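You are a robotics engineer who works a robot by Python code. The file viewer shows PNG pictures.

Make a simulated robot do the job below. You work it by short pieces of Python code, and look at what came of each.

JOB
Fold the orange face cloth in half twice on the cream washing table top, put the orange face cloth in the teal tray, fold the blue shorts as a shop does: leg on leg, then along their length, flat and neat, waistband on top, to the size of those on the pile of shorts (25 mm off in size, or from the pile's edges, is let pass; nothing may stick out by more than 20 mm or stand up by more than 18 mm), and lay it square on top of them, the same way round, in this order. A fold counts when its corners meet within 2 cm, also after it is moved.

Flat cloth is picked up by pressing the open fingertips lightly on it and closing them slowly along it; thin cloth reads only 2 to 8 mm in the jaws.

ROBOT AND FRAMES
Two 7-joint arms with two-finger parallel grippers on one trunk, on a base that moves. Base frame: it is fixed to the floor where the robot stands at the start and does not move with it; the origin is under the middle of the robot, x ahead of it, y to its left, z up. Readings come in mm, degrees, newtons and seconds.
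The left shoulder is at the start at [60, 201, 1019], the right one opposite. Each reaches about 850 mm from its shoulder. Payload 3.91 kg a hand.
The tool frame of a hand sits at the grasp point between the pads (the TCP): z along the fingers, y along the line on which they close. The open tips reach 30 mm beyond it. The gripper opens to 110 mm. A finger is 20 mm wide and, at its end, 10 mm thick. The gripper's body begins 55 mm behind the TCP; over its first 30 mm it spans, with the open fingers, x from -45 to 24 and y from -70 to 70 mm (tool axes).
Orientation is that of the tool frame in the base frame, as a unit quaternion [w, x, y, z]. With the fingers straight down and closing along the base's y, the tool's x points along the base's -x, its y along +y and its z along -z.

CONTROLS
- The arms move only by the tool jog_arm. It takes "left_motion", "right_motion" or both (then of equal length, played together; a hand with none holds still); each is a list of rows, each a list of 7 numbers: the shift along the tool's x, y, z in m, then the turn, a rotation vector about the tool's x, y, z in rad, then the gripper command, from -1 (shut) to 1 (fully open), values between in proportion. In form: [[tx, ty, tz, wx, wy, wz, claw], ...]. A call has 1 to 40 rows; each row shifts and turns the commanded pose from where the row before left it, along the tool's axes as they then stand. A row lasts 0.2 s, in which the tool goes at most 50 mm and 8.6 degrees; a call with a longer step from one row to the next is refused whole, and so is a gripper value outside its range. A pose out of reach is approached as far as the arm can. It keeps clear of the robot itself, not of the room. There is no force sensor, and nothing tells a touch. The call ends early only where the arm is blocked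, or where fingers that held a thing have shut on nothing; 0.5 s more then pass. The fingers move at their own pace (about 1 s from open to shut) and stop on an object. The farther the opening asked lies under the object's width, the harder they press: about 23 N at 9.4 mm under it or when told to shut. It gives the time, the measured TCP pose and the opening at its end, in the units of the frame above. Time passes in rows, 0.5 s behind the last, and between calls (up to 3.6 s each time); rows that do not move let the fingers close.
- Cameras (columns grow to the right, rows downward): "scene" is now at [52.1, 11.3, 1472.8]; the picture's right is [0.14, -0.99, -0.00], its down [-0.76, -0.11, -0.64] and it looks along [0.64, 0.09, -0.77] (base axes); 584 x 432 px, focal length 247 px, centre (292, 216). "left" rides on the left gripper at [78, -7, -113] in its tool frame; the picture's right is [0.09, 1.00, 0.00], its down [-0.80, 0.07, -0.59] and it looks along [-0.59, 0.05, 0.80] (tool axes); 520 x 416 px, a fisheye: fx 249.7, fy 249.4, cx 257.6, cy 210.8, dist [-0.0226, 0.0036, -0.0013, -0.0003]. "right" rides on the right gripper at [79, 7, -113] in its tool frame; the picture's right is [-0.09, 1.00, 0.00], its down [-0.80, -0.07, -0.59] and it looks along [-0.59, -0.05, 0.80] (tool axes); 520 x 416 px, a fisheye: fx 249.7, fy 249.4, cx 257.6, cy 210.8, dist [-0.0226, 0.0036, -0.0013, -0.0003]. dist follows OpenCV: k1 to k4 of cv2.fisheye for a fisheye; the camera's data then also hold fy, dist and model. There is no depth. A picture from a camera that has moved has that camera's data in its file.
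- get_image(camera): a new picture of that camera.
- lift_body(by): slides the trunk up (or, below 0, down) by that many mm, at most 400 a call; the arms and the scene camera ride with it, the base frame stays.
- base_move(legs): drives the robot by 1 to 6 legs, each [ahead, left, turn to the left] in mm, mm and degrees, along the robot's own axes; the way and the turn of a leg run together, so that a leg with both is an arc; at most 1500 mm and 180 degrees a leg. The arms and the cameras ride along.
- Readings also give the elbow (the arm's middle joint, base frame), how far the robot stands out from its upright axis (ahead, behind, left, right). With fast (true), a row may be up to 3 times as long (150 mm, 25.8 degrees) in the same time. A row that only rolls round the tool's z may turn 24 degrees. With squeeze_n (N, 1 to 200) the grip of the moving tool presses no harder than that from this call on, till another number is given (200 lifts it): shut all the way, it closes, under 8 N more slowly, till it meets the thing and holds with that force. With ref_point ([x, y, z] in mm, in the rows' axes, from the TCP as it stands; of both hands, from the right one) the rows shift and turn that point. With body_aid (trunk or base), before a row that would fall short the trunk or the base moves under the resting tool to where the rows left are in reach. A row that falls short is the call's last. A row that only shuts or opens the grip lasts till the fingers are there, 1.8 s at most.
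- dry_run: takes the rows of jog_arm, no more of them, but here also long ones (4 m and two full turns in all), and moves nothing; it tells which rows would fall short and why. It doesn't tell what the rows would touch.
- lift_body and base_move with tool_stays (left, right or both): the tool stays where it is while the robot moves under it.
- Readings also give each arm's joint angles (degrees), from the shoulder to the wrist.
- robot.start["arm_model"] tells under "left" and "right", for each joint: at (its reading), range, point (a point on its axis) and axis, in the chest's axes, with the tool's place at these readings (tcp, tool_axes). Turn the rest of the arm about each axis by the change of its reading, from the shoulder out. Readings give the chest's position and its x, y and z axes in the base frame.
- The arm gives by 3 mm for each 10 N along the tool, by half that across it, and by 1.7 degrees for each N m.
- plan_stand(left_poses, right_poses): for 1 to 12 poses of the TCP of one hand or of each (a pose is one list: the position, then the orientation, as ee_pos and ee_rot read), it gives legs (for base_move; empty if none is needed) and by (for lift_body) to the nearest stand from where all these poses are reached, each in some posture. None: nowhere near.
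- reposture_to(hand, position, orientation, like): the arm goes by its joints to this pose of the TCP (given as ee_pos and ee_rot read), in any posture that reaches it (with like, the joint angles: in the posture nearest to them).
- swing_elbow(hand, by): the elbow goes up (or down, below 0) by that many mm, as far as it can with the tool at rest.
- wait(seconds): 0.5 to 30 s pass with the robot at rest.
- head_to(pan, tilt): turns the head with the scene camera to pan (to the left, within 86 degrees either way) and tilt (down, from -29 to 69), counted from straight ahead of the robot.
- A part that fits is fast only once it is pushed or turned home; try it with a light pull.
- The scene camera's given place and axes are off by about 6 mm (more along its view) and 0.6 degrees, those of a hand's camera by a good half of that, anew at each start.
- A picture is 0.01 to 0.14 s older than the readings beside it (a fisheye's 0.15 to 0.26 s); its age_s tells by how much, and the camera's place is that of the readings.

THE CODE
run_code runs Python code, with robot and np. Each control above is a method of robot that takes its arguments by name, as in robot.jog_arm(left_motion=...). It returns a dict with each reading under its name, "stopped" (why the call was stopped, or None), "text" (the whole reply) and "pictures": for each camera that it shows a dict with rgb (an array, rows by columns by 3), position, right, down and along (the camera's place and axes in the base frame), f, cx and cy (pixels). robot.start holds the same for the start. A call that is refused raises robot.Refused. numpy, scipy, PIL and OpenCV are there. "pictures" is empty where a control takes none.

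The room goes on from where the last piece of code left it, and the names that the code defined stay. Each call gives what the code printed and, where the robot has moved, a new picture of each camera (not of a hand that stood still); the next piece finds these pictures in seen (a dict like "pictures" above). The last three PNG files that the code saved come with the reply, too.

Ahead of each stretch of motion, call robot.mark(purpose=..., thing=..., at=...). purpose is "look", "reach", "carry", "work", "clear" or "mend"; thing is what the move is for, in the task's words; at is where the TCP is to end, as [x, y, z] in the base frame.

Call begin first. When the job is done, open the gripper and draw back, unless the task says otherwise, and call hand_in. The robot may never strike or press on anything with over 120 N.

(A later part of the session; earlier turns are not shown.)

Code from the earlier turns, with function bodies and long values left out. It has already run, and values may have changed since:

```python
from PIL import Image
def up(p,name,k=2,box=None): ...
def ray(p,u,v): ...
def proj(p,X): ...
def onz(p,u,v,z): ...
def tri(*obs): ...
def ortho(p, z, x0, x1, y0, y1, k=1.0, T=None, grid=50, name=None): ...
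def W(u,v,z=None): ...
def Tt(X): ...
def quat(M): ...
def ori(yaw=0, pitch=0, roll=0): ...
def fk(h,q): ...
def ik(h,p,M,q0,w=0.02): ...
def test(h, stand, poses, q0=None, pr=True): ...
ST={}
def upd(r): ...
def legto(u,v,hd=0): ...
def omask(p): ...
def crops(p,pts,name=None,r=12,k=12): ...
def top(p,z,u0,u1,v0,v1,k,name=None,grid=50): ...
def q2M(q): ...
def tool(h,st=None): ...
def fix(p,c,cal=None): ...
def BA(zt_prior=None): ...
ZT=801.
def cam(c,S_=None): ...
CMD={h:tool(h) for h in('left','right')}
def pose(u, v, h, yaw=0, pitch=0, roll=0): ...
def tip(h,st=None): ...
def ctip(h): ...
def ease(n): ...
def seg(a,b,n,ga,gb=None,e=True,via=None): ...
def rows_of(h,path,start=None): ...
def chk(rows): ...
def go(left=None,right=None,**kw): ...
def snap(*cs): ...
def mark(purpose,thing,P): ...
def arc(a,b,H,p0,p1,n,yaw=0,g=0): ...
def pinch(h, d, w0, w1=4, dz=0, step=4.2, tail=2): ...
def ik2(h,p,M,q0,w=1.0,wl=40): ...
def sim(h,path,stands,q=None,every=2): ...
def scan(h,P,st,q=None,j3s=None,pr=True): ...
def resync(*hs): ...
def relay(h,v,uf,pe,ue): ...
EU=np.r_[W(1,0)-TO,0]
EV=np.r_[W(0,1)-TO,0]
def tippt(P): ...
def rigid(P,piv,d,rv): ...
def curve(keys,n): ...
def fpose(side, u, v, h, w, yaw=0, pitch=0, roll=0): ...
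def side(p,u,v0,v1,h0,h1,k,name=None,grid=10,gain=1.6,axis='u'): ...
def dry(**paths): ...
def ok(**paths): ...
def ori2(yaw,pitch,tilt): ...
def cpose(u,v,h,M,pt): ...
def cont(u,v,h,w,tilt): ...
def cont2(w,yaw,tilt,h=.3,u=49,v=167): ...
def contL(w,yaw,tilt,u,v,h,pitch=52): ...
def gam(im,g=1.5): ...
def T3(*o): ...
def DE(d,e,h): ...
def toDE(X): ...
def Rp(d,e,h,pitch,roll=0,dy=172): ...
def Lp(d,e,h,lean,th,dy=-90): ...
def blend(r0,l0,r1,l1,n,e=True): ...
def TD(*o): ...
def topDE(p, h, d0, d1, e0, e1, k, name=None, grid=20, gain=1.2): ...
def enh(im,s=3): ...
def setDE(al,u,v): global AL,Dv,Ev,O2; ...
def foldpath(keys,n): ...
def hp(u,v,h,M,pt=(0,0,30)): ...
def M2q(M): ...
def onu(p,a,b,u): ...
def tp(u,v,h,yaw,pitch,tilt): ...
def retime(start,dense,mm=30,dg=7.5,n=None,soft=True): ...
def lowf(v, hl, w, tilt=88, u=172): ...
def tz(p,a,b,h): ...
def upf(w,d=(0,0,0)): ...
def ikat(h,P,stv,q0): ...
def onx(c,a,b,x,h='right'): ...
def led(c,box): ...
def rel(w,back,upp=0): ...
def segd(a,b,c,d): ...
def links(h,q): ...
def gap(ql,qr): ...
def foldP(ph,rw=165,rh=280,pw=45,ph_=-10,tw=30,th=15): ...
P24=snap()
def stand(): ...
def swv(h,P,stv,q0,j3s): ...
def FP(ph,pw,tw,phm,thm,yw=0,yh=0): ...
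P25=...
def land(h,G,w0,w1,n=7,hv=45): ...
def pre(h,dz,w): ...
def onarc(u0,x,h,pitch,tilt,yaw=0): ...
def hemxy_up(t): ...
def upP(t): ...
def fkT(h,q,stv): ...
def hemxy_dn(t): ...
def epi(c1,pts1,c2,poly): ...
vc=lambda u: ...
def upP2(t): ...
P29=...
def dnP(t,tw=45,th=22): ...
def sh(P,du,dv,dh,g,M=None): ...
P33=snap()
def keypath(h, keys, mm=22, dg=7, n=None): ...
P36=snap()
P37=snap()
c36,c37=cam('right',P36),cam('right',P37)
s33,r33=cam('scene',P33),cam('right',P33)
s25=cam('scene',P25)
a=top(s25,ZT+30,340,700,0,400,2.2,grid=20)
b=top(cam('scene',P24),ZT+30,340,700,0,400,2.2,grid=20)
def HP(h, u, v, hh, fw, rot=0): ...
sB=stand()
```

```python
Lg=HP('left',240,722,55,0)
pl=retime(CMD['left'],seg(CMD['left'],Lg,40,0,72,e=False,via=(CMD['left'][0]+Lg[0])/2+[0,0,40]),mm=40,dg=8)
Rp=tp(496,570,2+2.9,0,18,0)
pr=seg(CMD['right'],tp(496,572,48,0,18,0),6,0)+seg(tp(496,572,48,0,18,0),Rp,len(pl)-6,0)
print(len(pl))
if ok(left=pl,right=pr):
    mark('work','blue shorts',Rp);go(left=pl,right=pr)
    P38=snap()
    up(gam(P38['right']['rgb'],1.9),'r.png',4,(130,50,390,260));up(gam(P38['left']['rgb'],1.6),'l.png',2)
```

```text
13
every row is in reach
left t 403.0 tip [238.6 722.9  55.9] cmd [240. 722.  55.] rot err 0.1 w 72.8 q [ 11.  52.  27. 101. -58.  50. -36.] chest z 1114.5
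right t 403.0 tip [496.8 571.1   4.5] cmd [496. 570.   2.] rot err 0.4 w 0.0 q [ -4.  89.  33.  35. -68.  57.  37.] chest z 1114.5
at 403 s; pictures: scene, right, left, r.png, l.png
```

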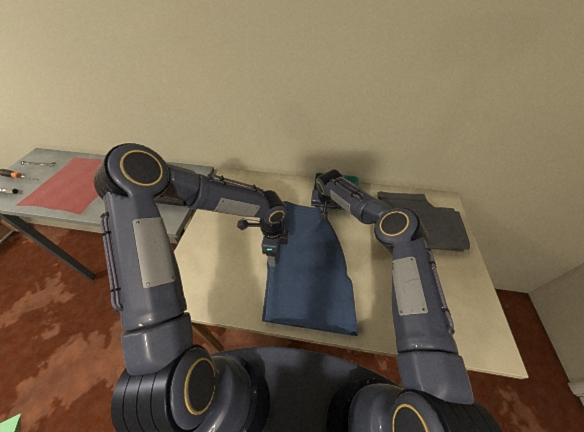

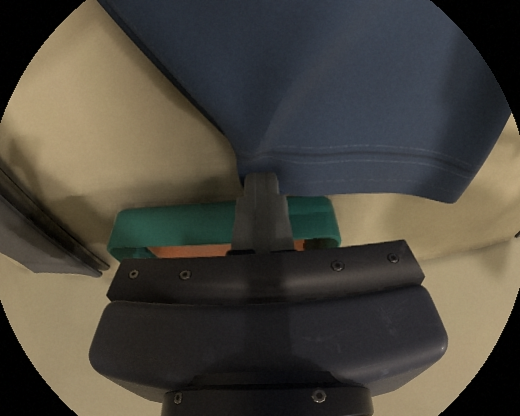

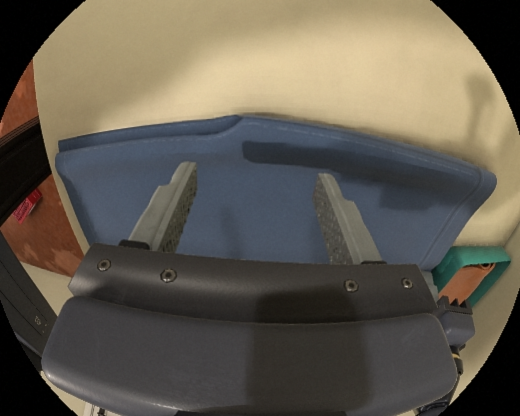

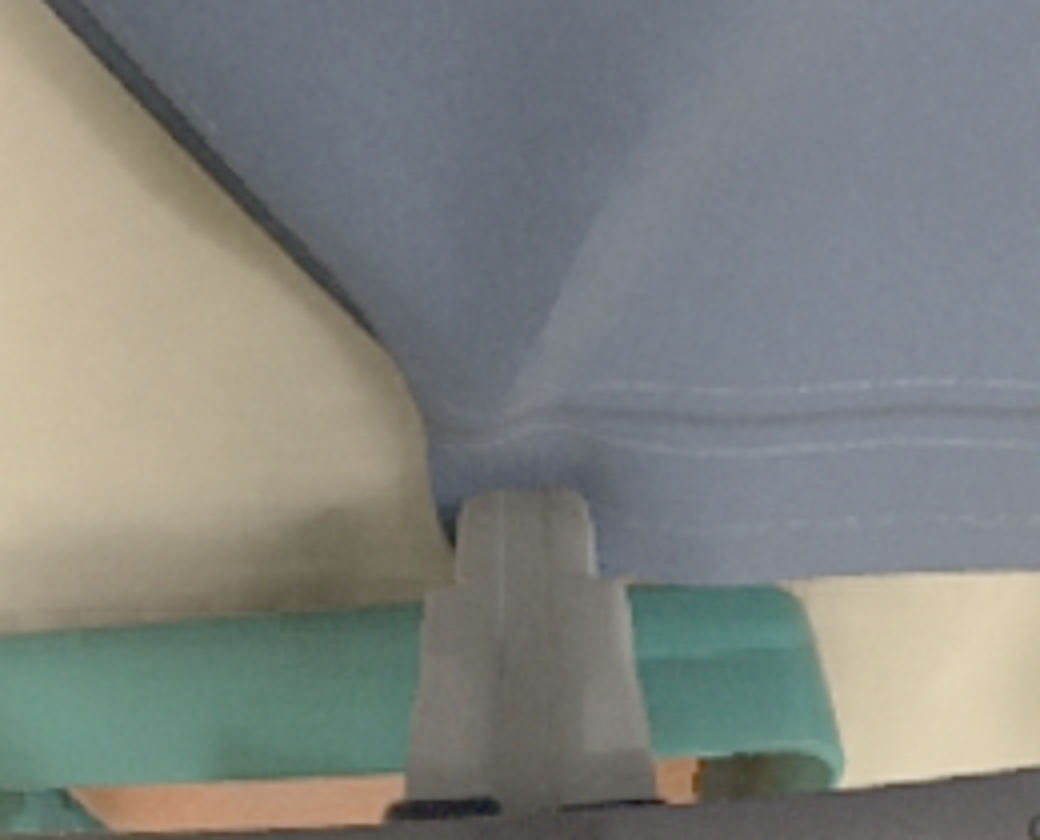

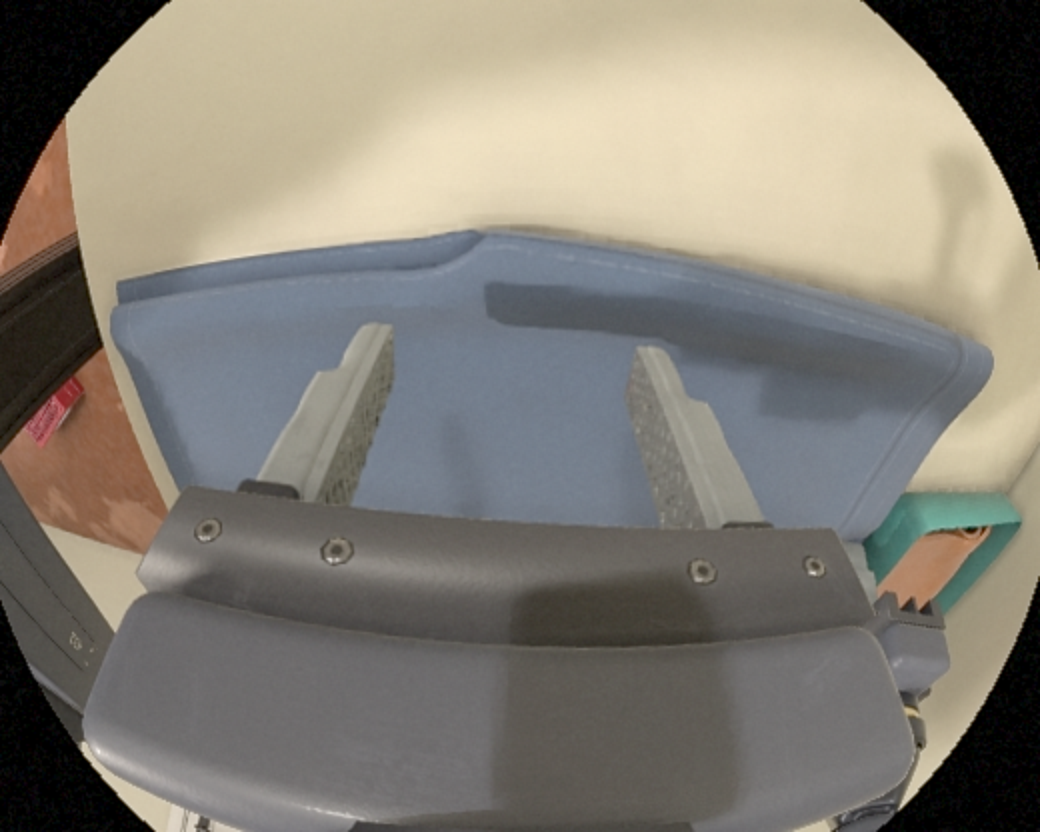

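```python
cl=cam('left',P38)
print('red box',tz(cl,55/2,410/2,-ZT+15),tz(cl,35/2,440/2,-ZT+15),tz(cl,78/2,380/2,-ZT+15))
upd(robot.wait(seconds=7))
Ru=tp(480,565,55,0,18,0)
pr=seg(CMD['right'],Ru,4,0,via=CMD['right'][0]+[0,0,40])
mark('reach','blue shorts',HP('right',237,505,2,0));go(right=pr)
P39=snap()
up(gam(P39['right']['rgb'],1.9),'r.png',4,(130,50,390,260));up(gam(P39['left']['rgb'],1.7),'l.png',7,(390,150,520,310))
Image.fromarray(gam(top(cam('left',P39),ZT+5,0,560,620,800,2.2,grid=20),1.5)).save('t.png')
```

```text
red box [-1325.1   -28.5  -786. ] [-1594.3  -197.   -786. ] [-1101.3   107.   -786. ]
right t 411.8 tip [480.2 565.5  51.8] cmd [480.  565.   52.1] rot err 0.4 w 0.0 q [ -2.  80.  34.  46. -70.  59.  42.] chest z 1114.6
at 412 s; pictures: scene, right, r.png, l.png, t.png
```

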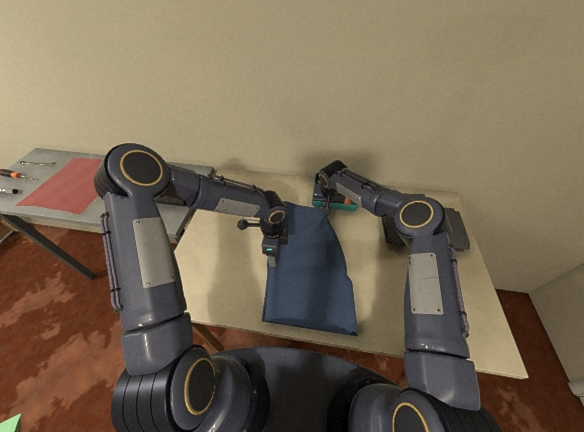

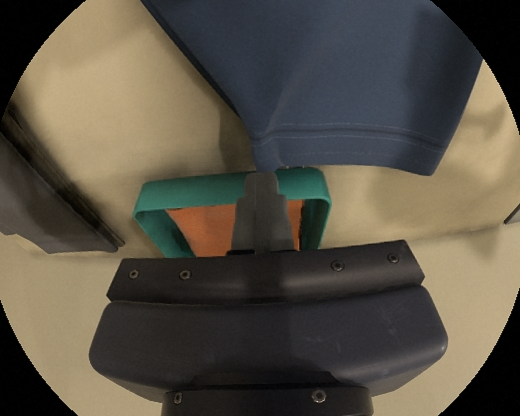

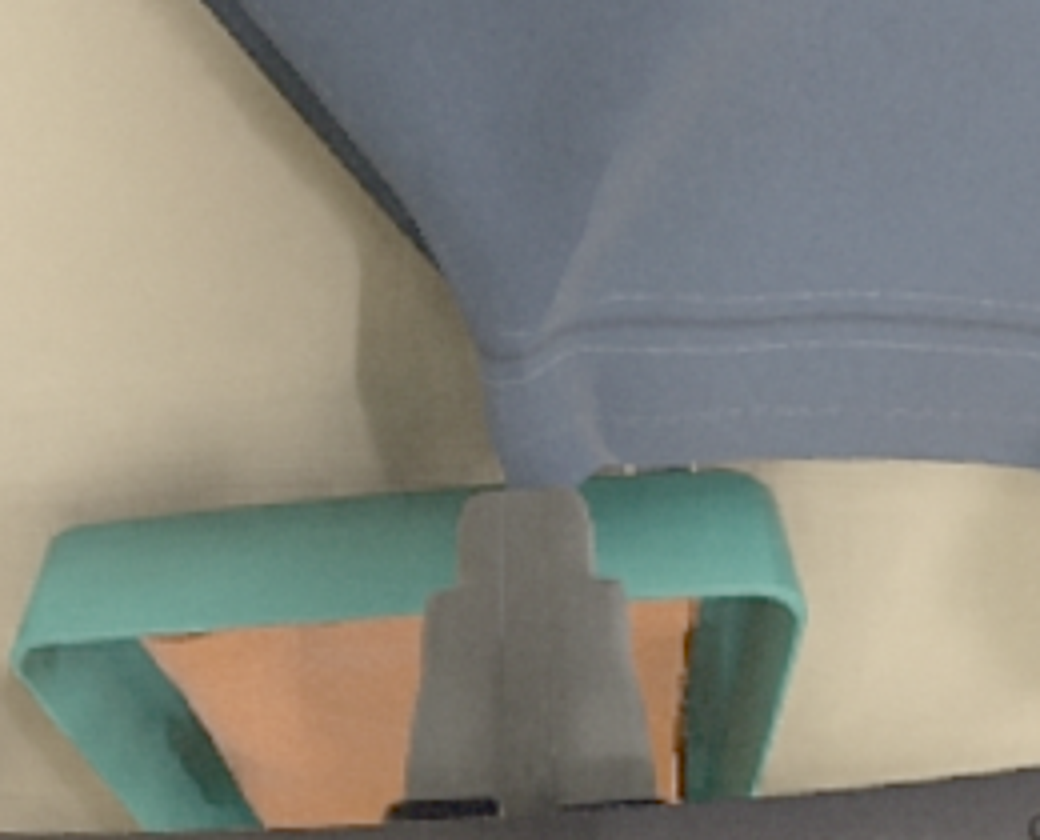

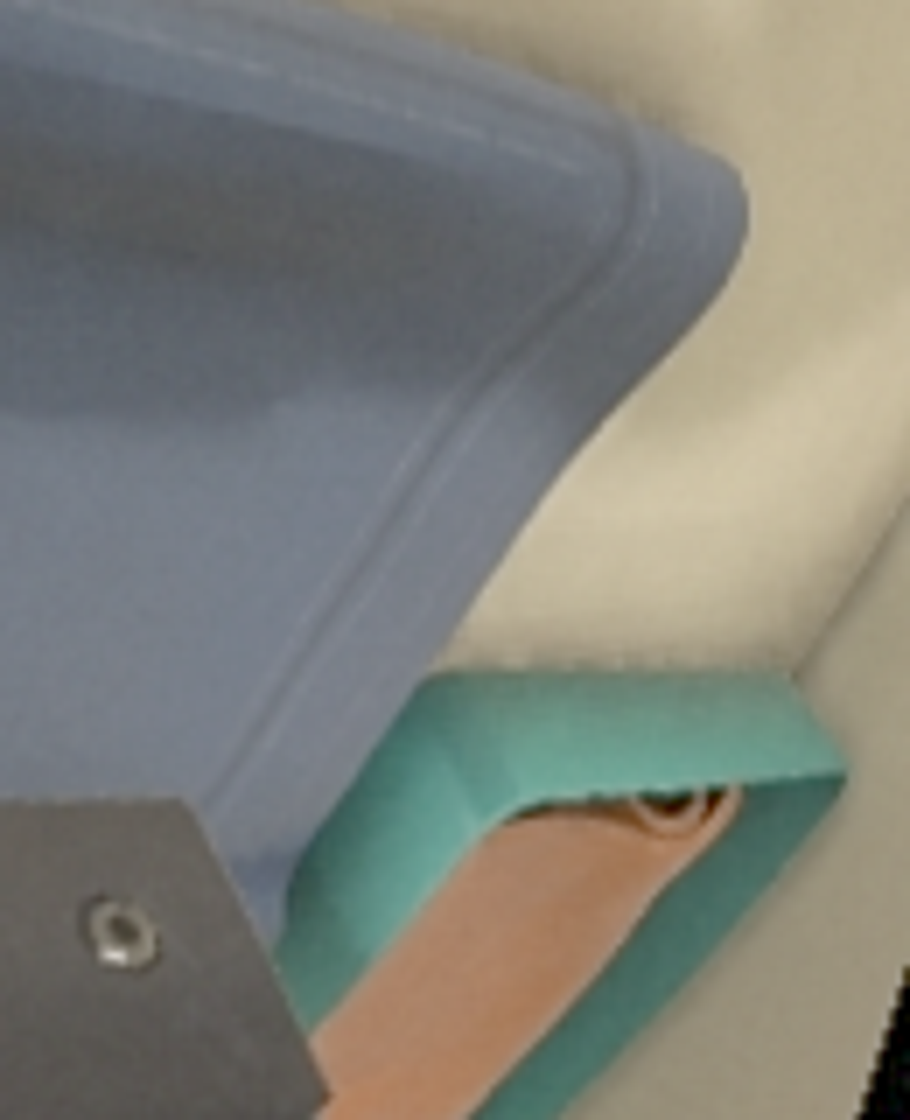

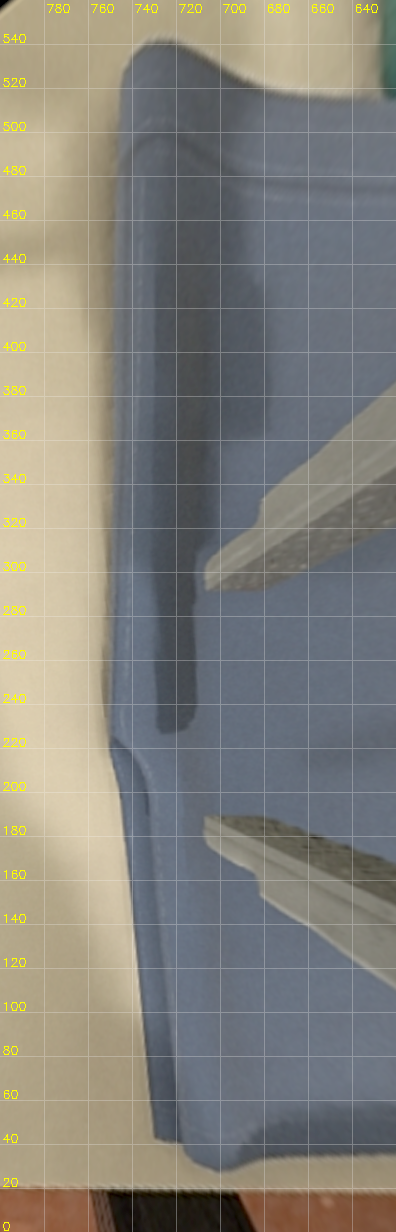

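```python
def laykeys(v):
    return [(625,v,320,48),(560,v,235,52),(490,v,155,56),(430,v,90,60),(400,v,54,64),(350,v,70,64)]
for st in[(-232,210,1114,0),(-180,330,1114,0),(-232,330,1114,0),(-232,210,1020,0)]:
    print(st)
    for h,v in(('left',305),('right',92)):
        for j3 in(0,20):
            q=np.array([0,60,j3,40,-50,40,-40.]);o=[]
            for (u,v_,hh,fw) in laykeys(v):
                e,q=scan(h,HP(h,u,v_,hh,fw),st,q,[j3],pr=False)[0];o.append('%s%s'%('!%d'%e if e>2 else '',q.round().astype(int)[[0,3,4,5,6]].tolist()))
            print(' ',h,j3,' '.join(o))
```

```text
(-232, 210, 1114, 0)
  left 0 !3[-14, 3, -29, 55, -78] [-13, 60, -67, 24, -33] [-11, 85, -130, 27, 32] [-9, 98, -154, 44, 57] [-7, 102, -162, 57, 65] [-9, 113, -161, 64, 67]
  left 20 !3[-13, 3, -49, 56, -77] [-3, 60, -86, 33, -28] [2, 85, -129, 36, 17] [6, 98, -153, 50, 39] !3[8, 102, -163, 61, 47] [8, 113, -163, 69, 49]
  right 0 [-12, 3, -27, 56, -80] [-10, 62, -66, 23, -35] [-8, 86, -133, 25, 34] [-6, 99, -157, 43, 59] !5[-6, 103, -163, 56, 65] !4[-7, 114, -163, 63, 68]
  right 20 [-12, 3, -48, 56, -80] [-1, 62, -85, 31, -30] [5, 86, -131, 34, 18] [9, 99, -156, 49, 40] !10[8, 103, -163, 59, 48] !9[8, 114, -163, 67, 51]
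(-180, 330, 1114, 0)
  left 0 [-25, 23, -42, 51, -56] [-25, 65, -78, 33, -13] [-26, 86, -117, 37, 32] [-27, 98, -136, 51, 56] [-27, 101, -142, 62, 65] [-32, 110, -139, 68, 70]
  left 20 [-21, 24, -63, 54, -53] [-15, 65, -94, 42, -12] [-13, 86, -123, 48, 23] [-11, 98, -141, 62, 42] [-10, 101, -150, 73, 48] [-13, 110, -147, 80, 53]
  right 0 [-2, 47, -27, 35, -81] [1, 79, -74, 12, -34] [7, 100, -163, 23, 54] !32[20, 111, -163, 44, 44] !58[12, 114, -163, 56, 53] !61[7, 125, -163, 65, 60]
  right 20 [6, 47, -49, 39, -73] [14, 79, -89, 21, -29] [21, 100, -151, 28, 31] !22[34, 111, -163, 46, 31] !55[36, 114, -163, 55, 28] !58[34, 125, -163, 62, 34]
(-232, 330, 1114, 0)
  left 0 !29[-23, 3, -37, 54, -66] [-23, 47, -64, 34, -30] [-23, 74, -110, 33, 21] [-24, 87, -134, 45, 49] [-24, 91, -143, 55, 60] [-28, 102, -141, 61, 64]
  left 20 !29[-23, 3, -57, 55, -66] [-16, 47, -84, 41, -27] [-12, 74, -119, 43, 13] [-10, 87, -140, 55, 35] [-8, 91, -150, 65, 44] [-11, 102, -148, 72, 48]
  right 0 [-2, 13, -19, 50, -91] [1, 63, -47, 16, -61] [5, 87, -157, 17, 48] !24[18, 100, -163, 37, 44] !50[17, 104, -163, 48, 46] !54[16, 115, -163, 55, 49]
  right 20 [0, 13, -40, 52, -89] [11, 63, -73, 23, -48] [18, 87, -141, 23, 19] !13[29, 100, -163, 39, 32] !45[35, 104, -163, 48, 25] !49[37, 115, -163, 54, 28]
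(-232, 210, 1020, 0)
  left 0 !28[-17, 3, -29, 60, -79] [-16, 53, -50, 33, -51] [-15, 84, -103, 24, 6] [-13, 101, -141, 36, 46] [-12, 108, -153, 49, 59] [-15, 119, -152, 54, 61]
  left 20 !28[-16, 3, -49, 61, -79] [-7, 53, -69, 40, -45] [-2, 84, -109, 34, 0] [1, 101, -139, 44, 31] [4, 108, -153, 55, 43] [2, 119, -151, 61, 47]
  right 0 !25[-15, 3, -28, 60, -81] [-14, 55, -48, 32, -54] [-12, 85, -105, 22, 6] [-11, 102, -145, 35, 48] [-9, 109, -157, 48, 60] [-11, 120, -156, 53, 62]
  right 20 !25[-14, 3, -48, 61, -81] [-5, 55, -68, 38, -47] [1, 85, -110, 32, 0] [4, 102, -142, 42, 32] [7, 109, -156, 54, 43] [6, 120, -155, 59, 47]
at 412 s; pictures: none, as the robot has not moved
```

```python
def emu(P,st):
    s=stand();return (P[0]+(s[0]-st[0])*EU+(s[1]-st[1])*EV,P[1],0)
def test(st,fwT=50,fwE=62):
    out={}
    for h,v0,v1 in(('left',716,303),('right',505,92)):
        p=[(*HP(h,240,v0,60,0),70),(*HP(h,240,v0,3,0),0),(*HP(h,250,v0,150,15),0),(*HP(h,300,v0,330,40),0)]
        for t in np.linspace(0,1,16):
            p.append(emu(HP(h,620-225*t,v1,325-272*t,fwT+(fwE-fwT)*t),st))
        p.append(emu(HP(h,340,v1,70,fwE),st));out[h]=p
    print(st,fwT,fwE);dry(**out)
test((-180,330));test((-232,215),55,62)
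for j3 in(-40,-25,-10):
    q=np.array([0,60,j3,40,0,40,-90.]);o=[]
    for (u,v_,hh,fw) in laykeys(92):
        e,q=scan('right',HP('right',u,v_,hh,fw),(-180,330,1114,0),q,[j3],pr=False)[0];o.append('%s%s'%('!%d'%e if e>2 else '',q.round().astype(int)[[0,3,4,5,6]].tolist()))
    print(j3,' '.join(o))
```

```text
(-180, 330) 50 62
every row is in reach
(-232, 215) 55 62
every row is in reach
-40 [-17, 47, 24, 35, -106] [-22, 79, 71, 11, -157] [-22, 100, -23, -25, -63] [-20, 112, -11, -48, -71] [-18, 115, -6, -64, -71] [-19, 126, -7, -71, -73]
-25 [-12, 47, 4, 34, -96] [-14, 79, 21, 5, -115] [-12, 100, -8, -22, -87] [-9, 112, -7, -46, -88] [-6, 115, -7, -62, -87] [-6, 126, -8, -70, -89]
-10 [-6, 47, -15, 34, -87] [-5, 79, -57, 7, -46] !8[3, 99, -163, 22, 57] !37[13, 111, -163, 43, 50] !59[0, 114, -163, 58, 65] !61[-7, 125, -163, 66, 74]
at 412 s; pictures: scene
```

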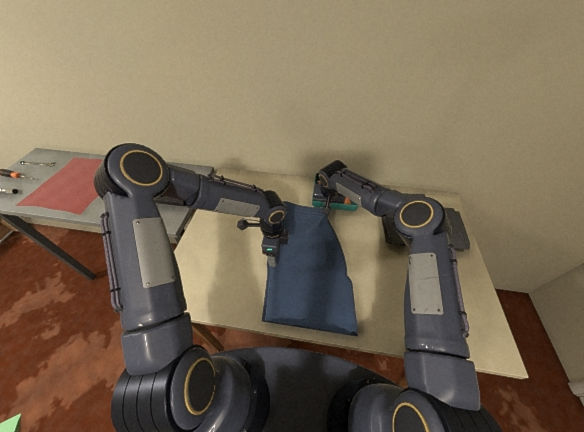

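```python
Rg=HP('right',238,505,55,0)
pr=retime(CMD['right'],seg(CMD['right'],Rg,40,0,72,e=False,via=(CMD['right'][0]+Rg[0])/2+[0,0,35]),mm=40,dg=8)
if ok(right=pr):
    go(right=pr)
    P40=snap()
    up(gam(P40['right']['rgb'],1.9),'r.png',2)
    Image.fromarray(gam(top(cam('scene',P40),ZT+6,0,560,400,800,2,grid=20),1.5)).save('t.png')
    Image.fromarray(gam(top(cam('right',P40),ZT+6,0,560,400,640,2,grid=20),1.7)).save('t2.png')
```

```text
every row is in reach
right t 415.4 tip [238.3 503.6  55.3] cmd [238. 505.  55.] rot err 0.5 w 72.8 q [ 18.  62.  44. 100. -72.  63. -26.] chest z 1114.4
at 415 s; pictures: scene, right, r.png, t.png, t2.png
```

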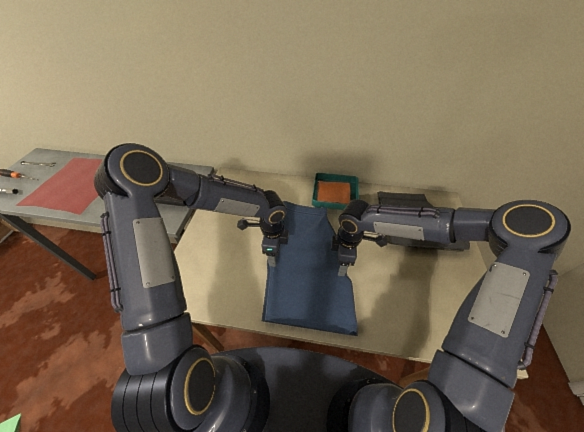

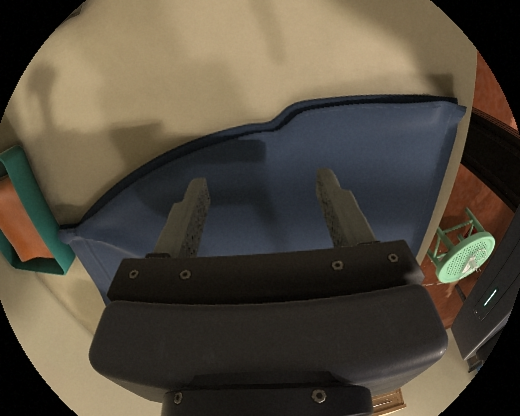

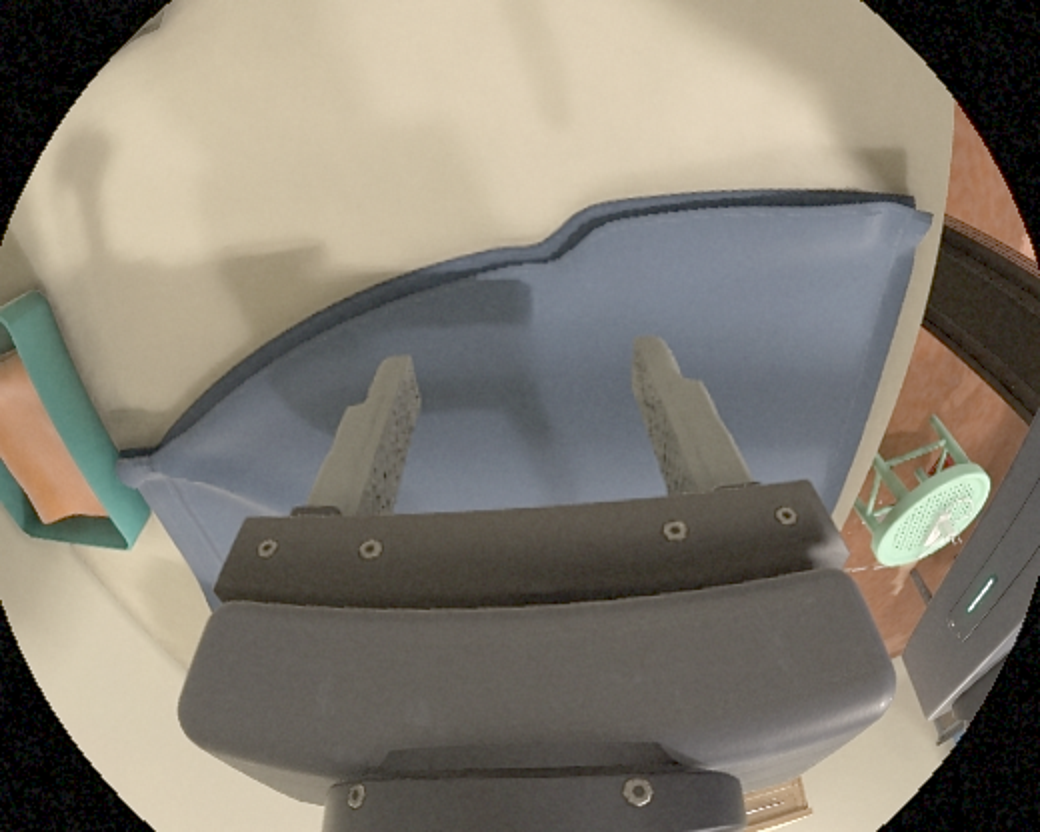

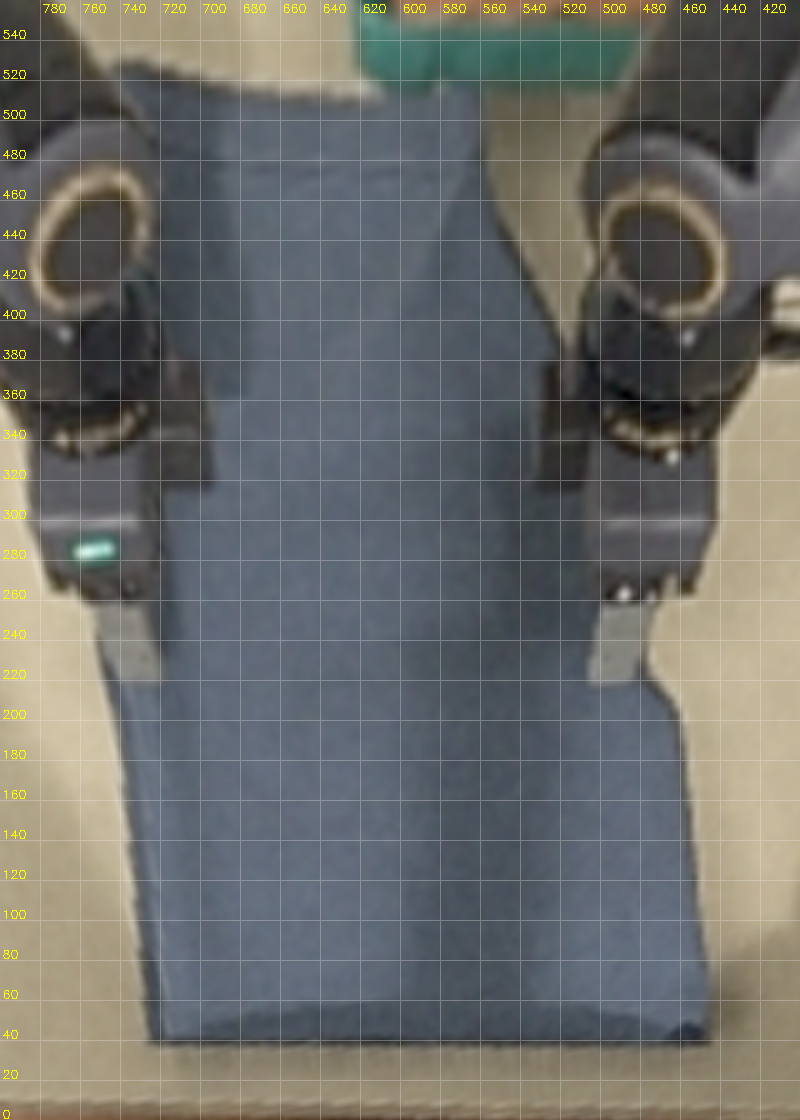

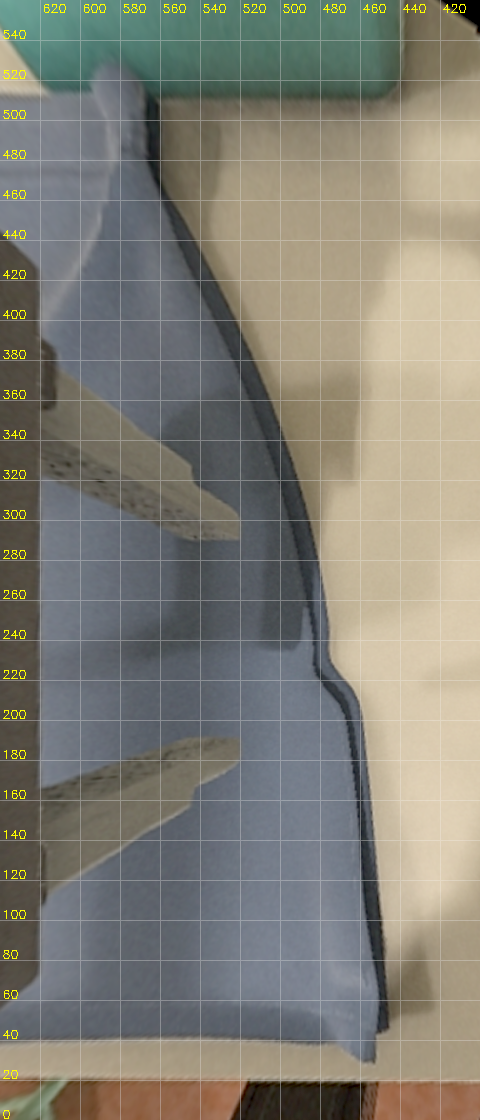

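```python
def crop(P,c,box,k,g=1.9):
    im=Image.fromarray(gam(P[c]['rgb'],g)).crop(box);return np.array(im.resize((im.width*k,im.height*k),Image.BICUBIC))
Image.fromarray(crop(P25,'scene',(425,185,550,270),9,1.5)).save('a.png')
Image.fromarray(crop(P39,'right',(0,90,140,270),6)).save('b.png')
Image.fromarray(crop(P29,'left',(0,235,100,335),9,1.5)).save('c.png')
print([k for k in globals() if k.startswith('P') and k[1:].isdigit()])
```

```text
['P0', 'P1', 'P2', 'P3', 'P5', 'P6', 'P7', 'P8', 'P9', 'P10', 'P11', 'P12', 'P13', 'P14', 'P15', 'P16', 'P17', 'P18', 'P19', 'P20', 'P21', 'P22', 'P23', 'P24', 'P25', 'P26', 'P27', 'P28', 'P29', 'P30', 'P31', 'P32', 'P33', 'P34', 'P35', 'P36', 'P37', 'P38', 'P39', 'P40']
at 415 s; pictures: a.png, b.png, c.png
```

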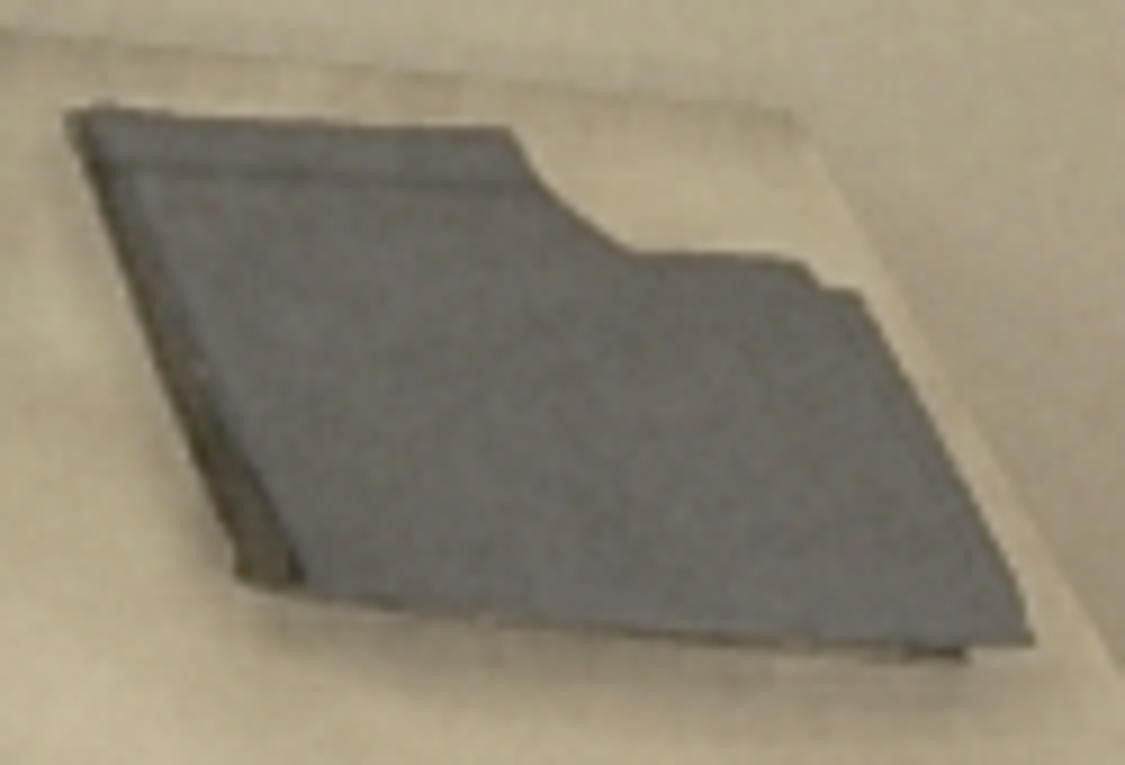

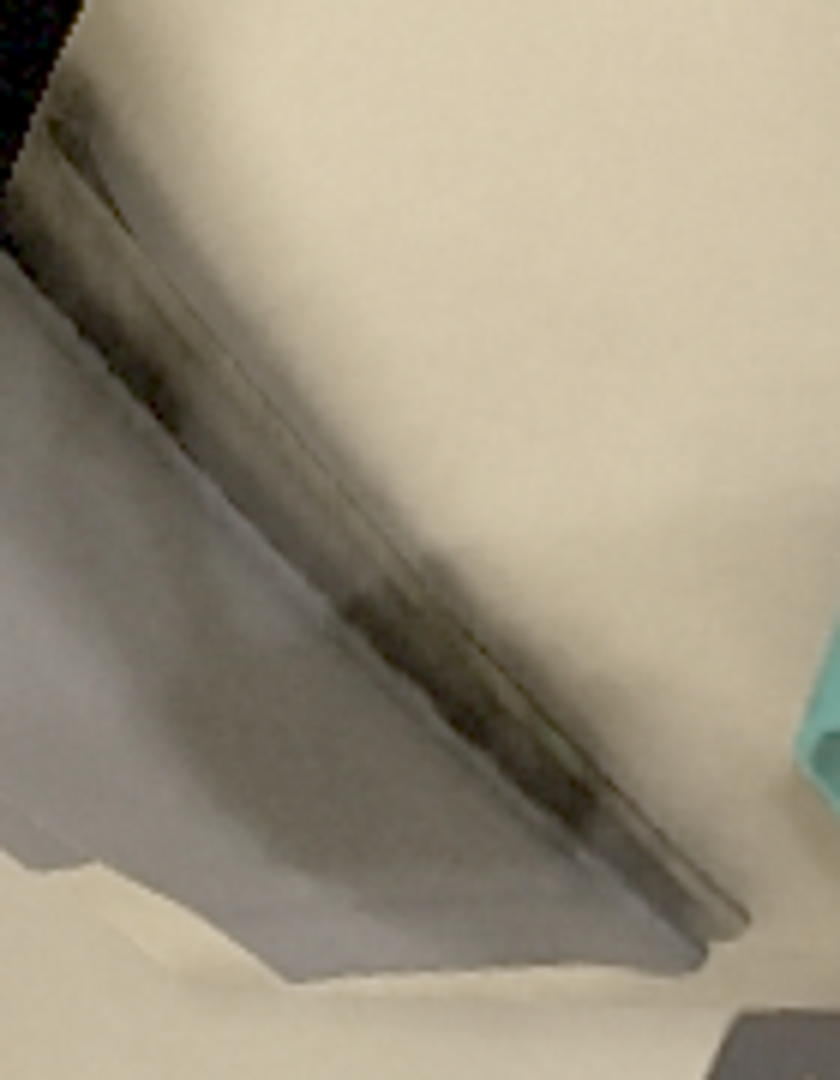

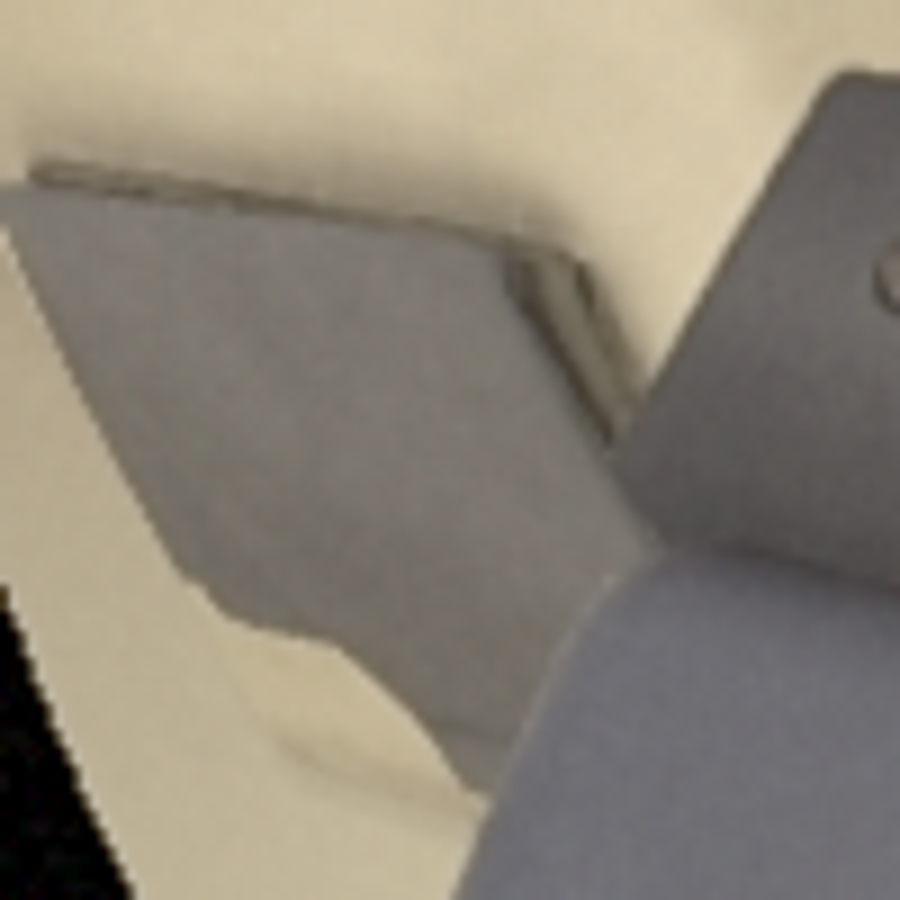

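```python
s25=cam('scene',P25);r39=cam('right',P39);l29=cam('left',P29)
A=lambda x,y:(s25,425+x/9,185+y/9);B=lambda x,y:(r39,x/6,90+y/6);C=lambda x,y:(l29,x/9,235+y/9)
print('waist outer',T3(A(511,128),B(296,981)),T3(A(511,128),B(296,981),C(470,790)))
print('waist fold side',T3(A(95,108),B(700,968)))
print('notch',T3(A(632,251),B(100,861),C(340,648)))
print('hem',T3(A(803,262),B(35,870),C(235,620)))
print('near left top',T3(A(305,583),C(505,255)))
print('near left low',T3(A(235,575),B(48,120),C(578,258)))
print('near right low',T3(A(968,655),C(32,170)))
for h in(20,30,40):print(h,[tz(*A(*p),h)[:2].tolist() for p in[(95,108),(511,128),(803,262),(860,293),(1033,641),(305,583)]])
```

```text
waist outer (array([650.3, 148.5,  17.6]), [2.3, 2.3]) (array([650.3, 148.6,  17.8]), [2.4, 2.2, 0.3])
waist fold side (array([632.8, 341. ,  20. ]), [2.2, 2.2])
notch (array([573.4, 125.2,  20.9]), [1.7, 0.9, 1.1])
hem (array([586.3,  46.5,  14. ]), [3.9, 1.9, 3.1])
near left top (array([375.6, 311.6,  11.6]), [1.2, 1.2])
near left low (array([384.1, 329.8,   1.2]), [1.7, 2.8, 2.6])
near right low (array([383.9,  58.1,   4.3]), [0.4, 0.4])
20 [[630.5, 340.1], [644.6, 151.0], [576.3, 51.5], [560.9, 34.4], [383.1, 46.2], [370.7, 317.7]]
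30 [[619.7, 346.8], [633.6, 160.3], [566.3, 62.0], [551.0, 45.2], [375.7, 56.8], [363.4, 324.7]]
40 [[608.9, 353.4], [622.6, 169.5], [556.2, 72.6], [541.1, 56.0], [368.2, 67.5], [356.1, 331.7]]
at 415 s; pictures: none, as the robot has not moved
```

```python
Lg=HP('left',245.5,716,1.6,0);Rg=HP('right',243,508,1.6,0)
pl=seg(CMD['left'],Lg,6,72,via=Lg[0]+[0,0,25]);pr=seg(CMD['right'],Rg,6,72,via=Rg[0]+[0,0,25])
def closing(P,w0,w1,step=4,tail=2):
    n=int(np.ceil((w0-w1)/step));return [(P[0],P[1],w0-(w0-w1)*i/n if i<n else 0) for i in range(1,n+1+tail)]
if ok(left=pl,right=pr):
    mark('reach','blue shorts',Rg);go(left=pl+[pl[-1]]+closing(Lg,72,10),right=pr+[pr[-1]]+closing(Rg,72,10))
    P41=snap()
    up(gam(P41['right']['rgb'],1.9),'r.png',4,(130,60,390,260));up(gam(P41['left']['rgb'],1.6),'l.png',4,(130,60,390,260))
    up(gam(P41['scene']['rgb'],1.6),'s.png',6,(235,185,395,345))
```

```text
every row is in reach
left t 433.5 tip [244.9 715.6   5.9] cmd [245.5 716.    1.6] rot err 0.2 w 8.8 q [ 10.  60.  24.  98. -63.  46. -34.] chest z 1114.2
right t 433.5 tip [243.7 507.4   4. ] cmd [243.  508.    1.6] rot err 0.5 w 13.0 q [ 17.  68.  40.  97. -77.  59. -24.] chest z 1114.2
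at 434 s; pictures: scene, right, left, r.png, l.png, s.png
```

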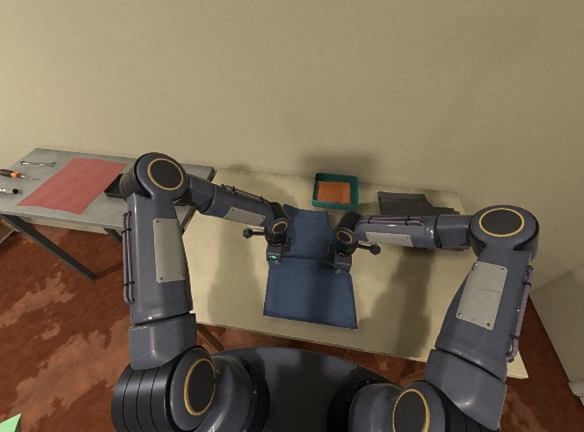

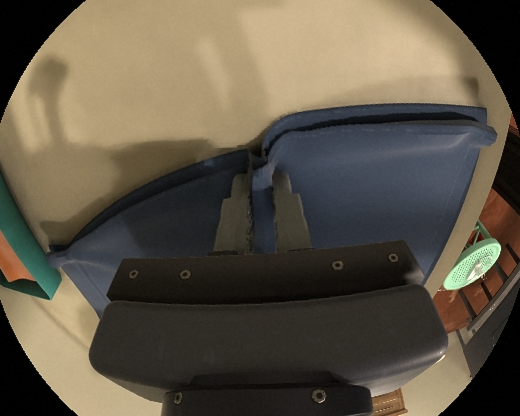

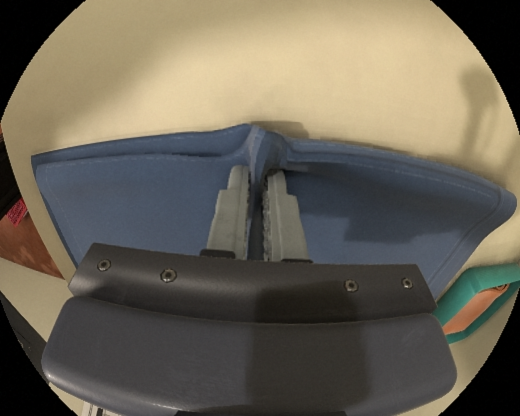

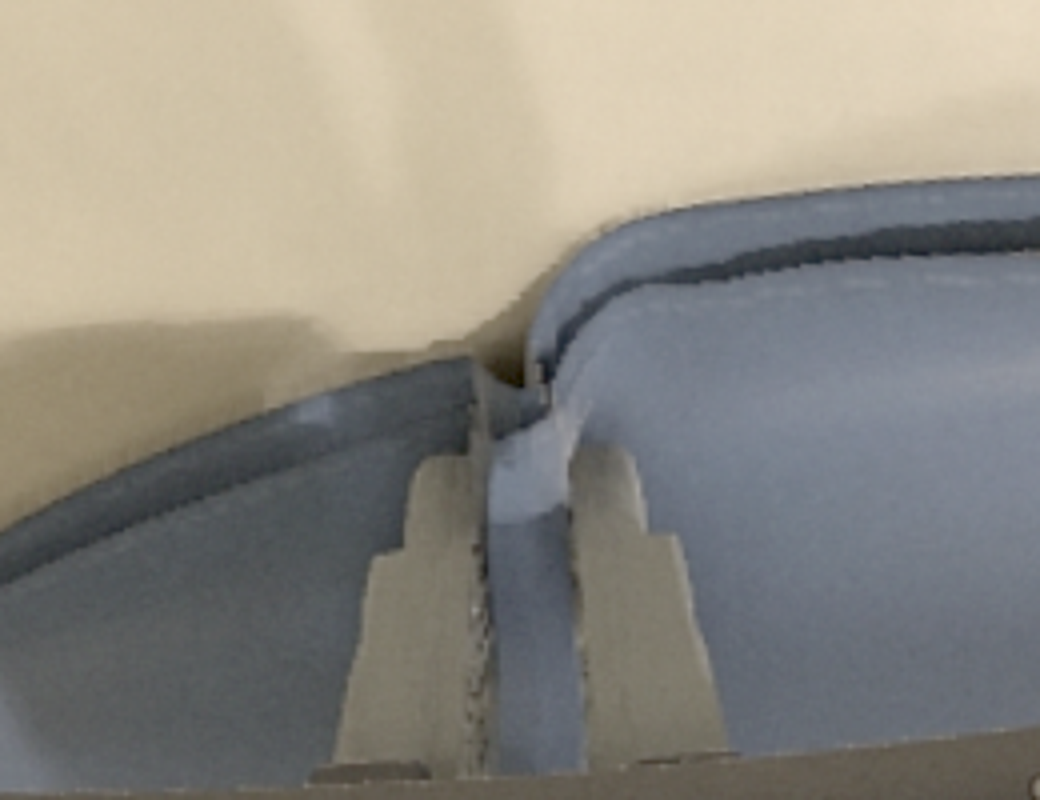

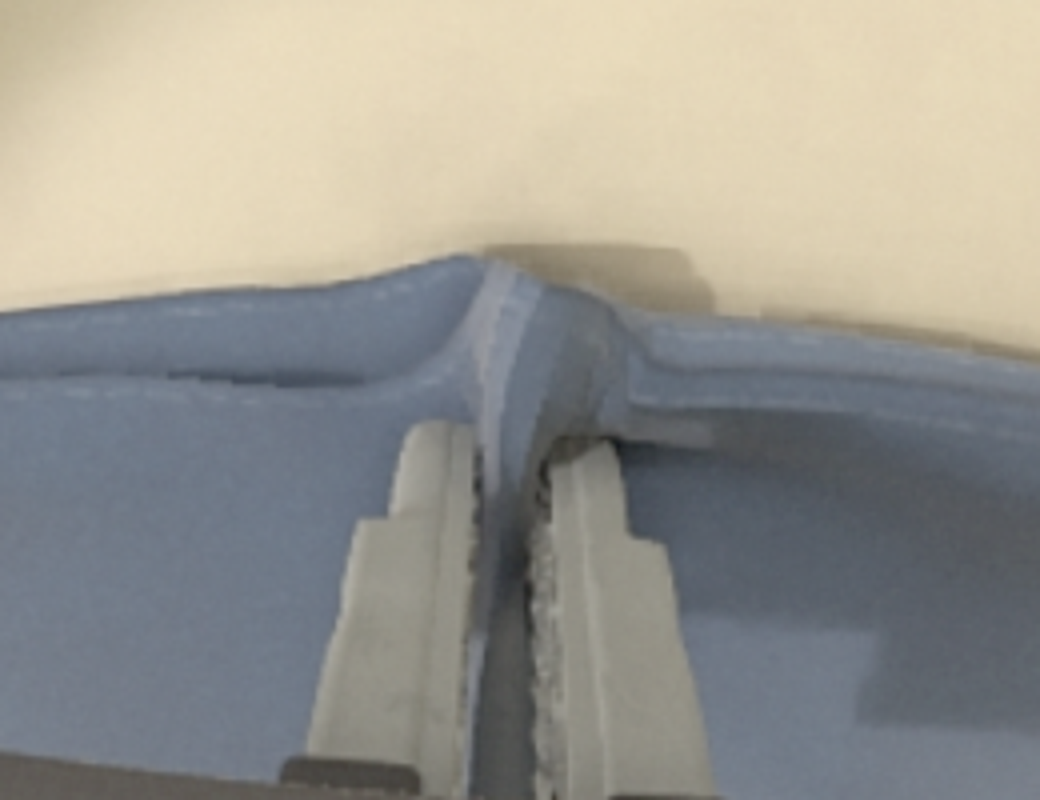

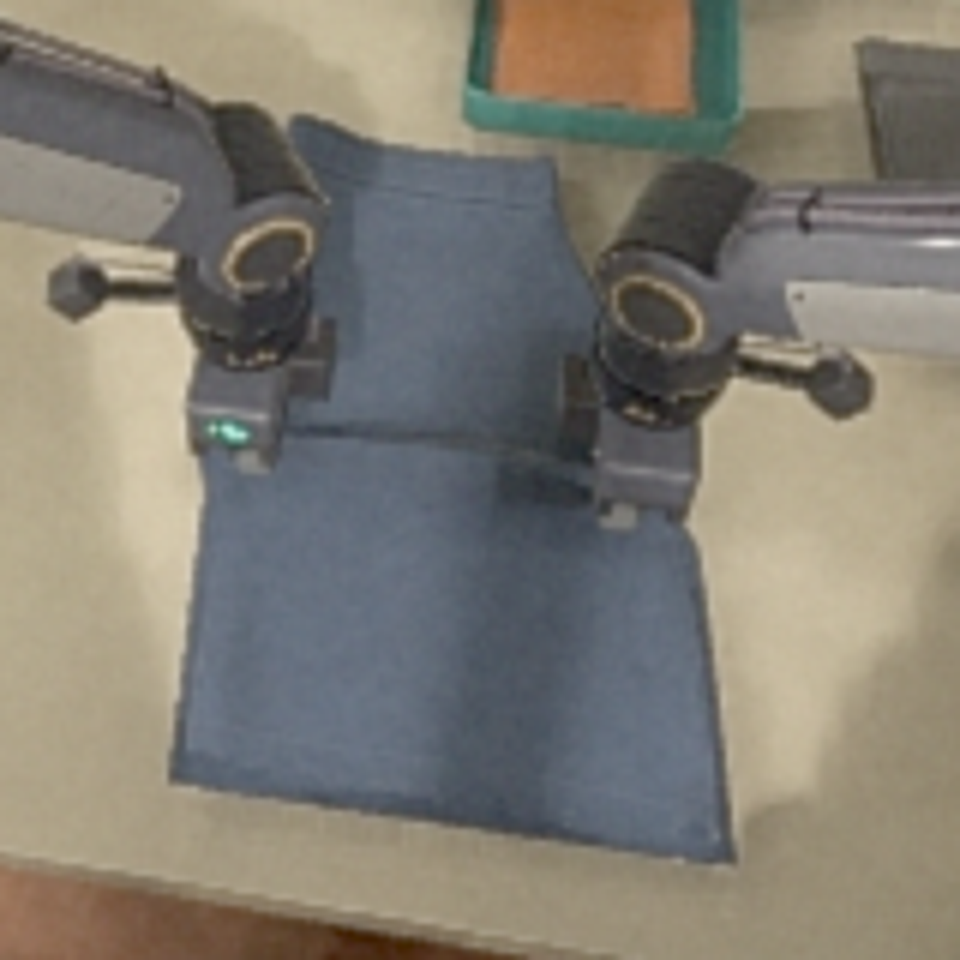

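```python
def both(u,v,h,fw,rot=0,g=0,sep=208.):
    # middle of the two grips; rot turns the pair about the vertical
    a=np.radians(rot);e=np.array([-np.sin(a),np.cos(a)]);f=np.array([np.cos(a),np.sin(a)]);c=np.array([u,v])
    l=c+e*sep/2+f*1.25;r=c-e*sep/2-f*1.25
    return (*HP('left',l[0],l[1],h,fw,rot),g),(*HP('right',r[0],r[1],h,fw,rot),g)
def run2(keys,chkonly=False):
    pl=[both(*k)[0] for k in keys];pr=[both(*k)[1] for k in keys]
    if ok(left=pl,right=pr) and not chkonly: return go(left=pl,right=pr)
mark('work','blue shorts',both(260,612,300,25)[1])
run2([(244.25,612,1.6+138*t,0) for t in ease(9)])
P42=snap()
up(gam(P42['right']['rgb'],1.9),'r.png',2);up(gam(P42['left']['rgb'],1.6),'l.png',2)
up(gam(P42['scene']['rgb'],1.6),'s.png',6,(235,185,395,345))
```

```text
every row is in reach
left t 436.3 tip [244.  717.1 140.7] cmd [245.5 716.  139.6] rot err 0.3 w 8.2 q [ 11.  44.  34.  99. -50.  61. -41.] chest z 1114.7
right t 436.3 tip [243.5 507.5 140.1] cmd [243.  508.  139.6] rot err 0.4 w 7.2 q [ 17.  54.  51.  97. -63.  72. -30.] chest z 1114.7
at 436 s; pictures: scene, right, left, r.png, l.png, s.png
```

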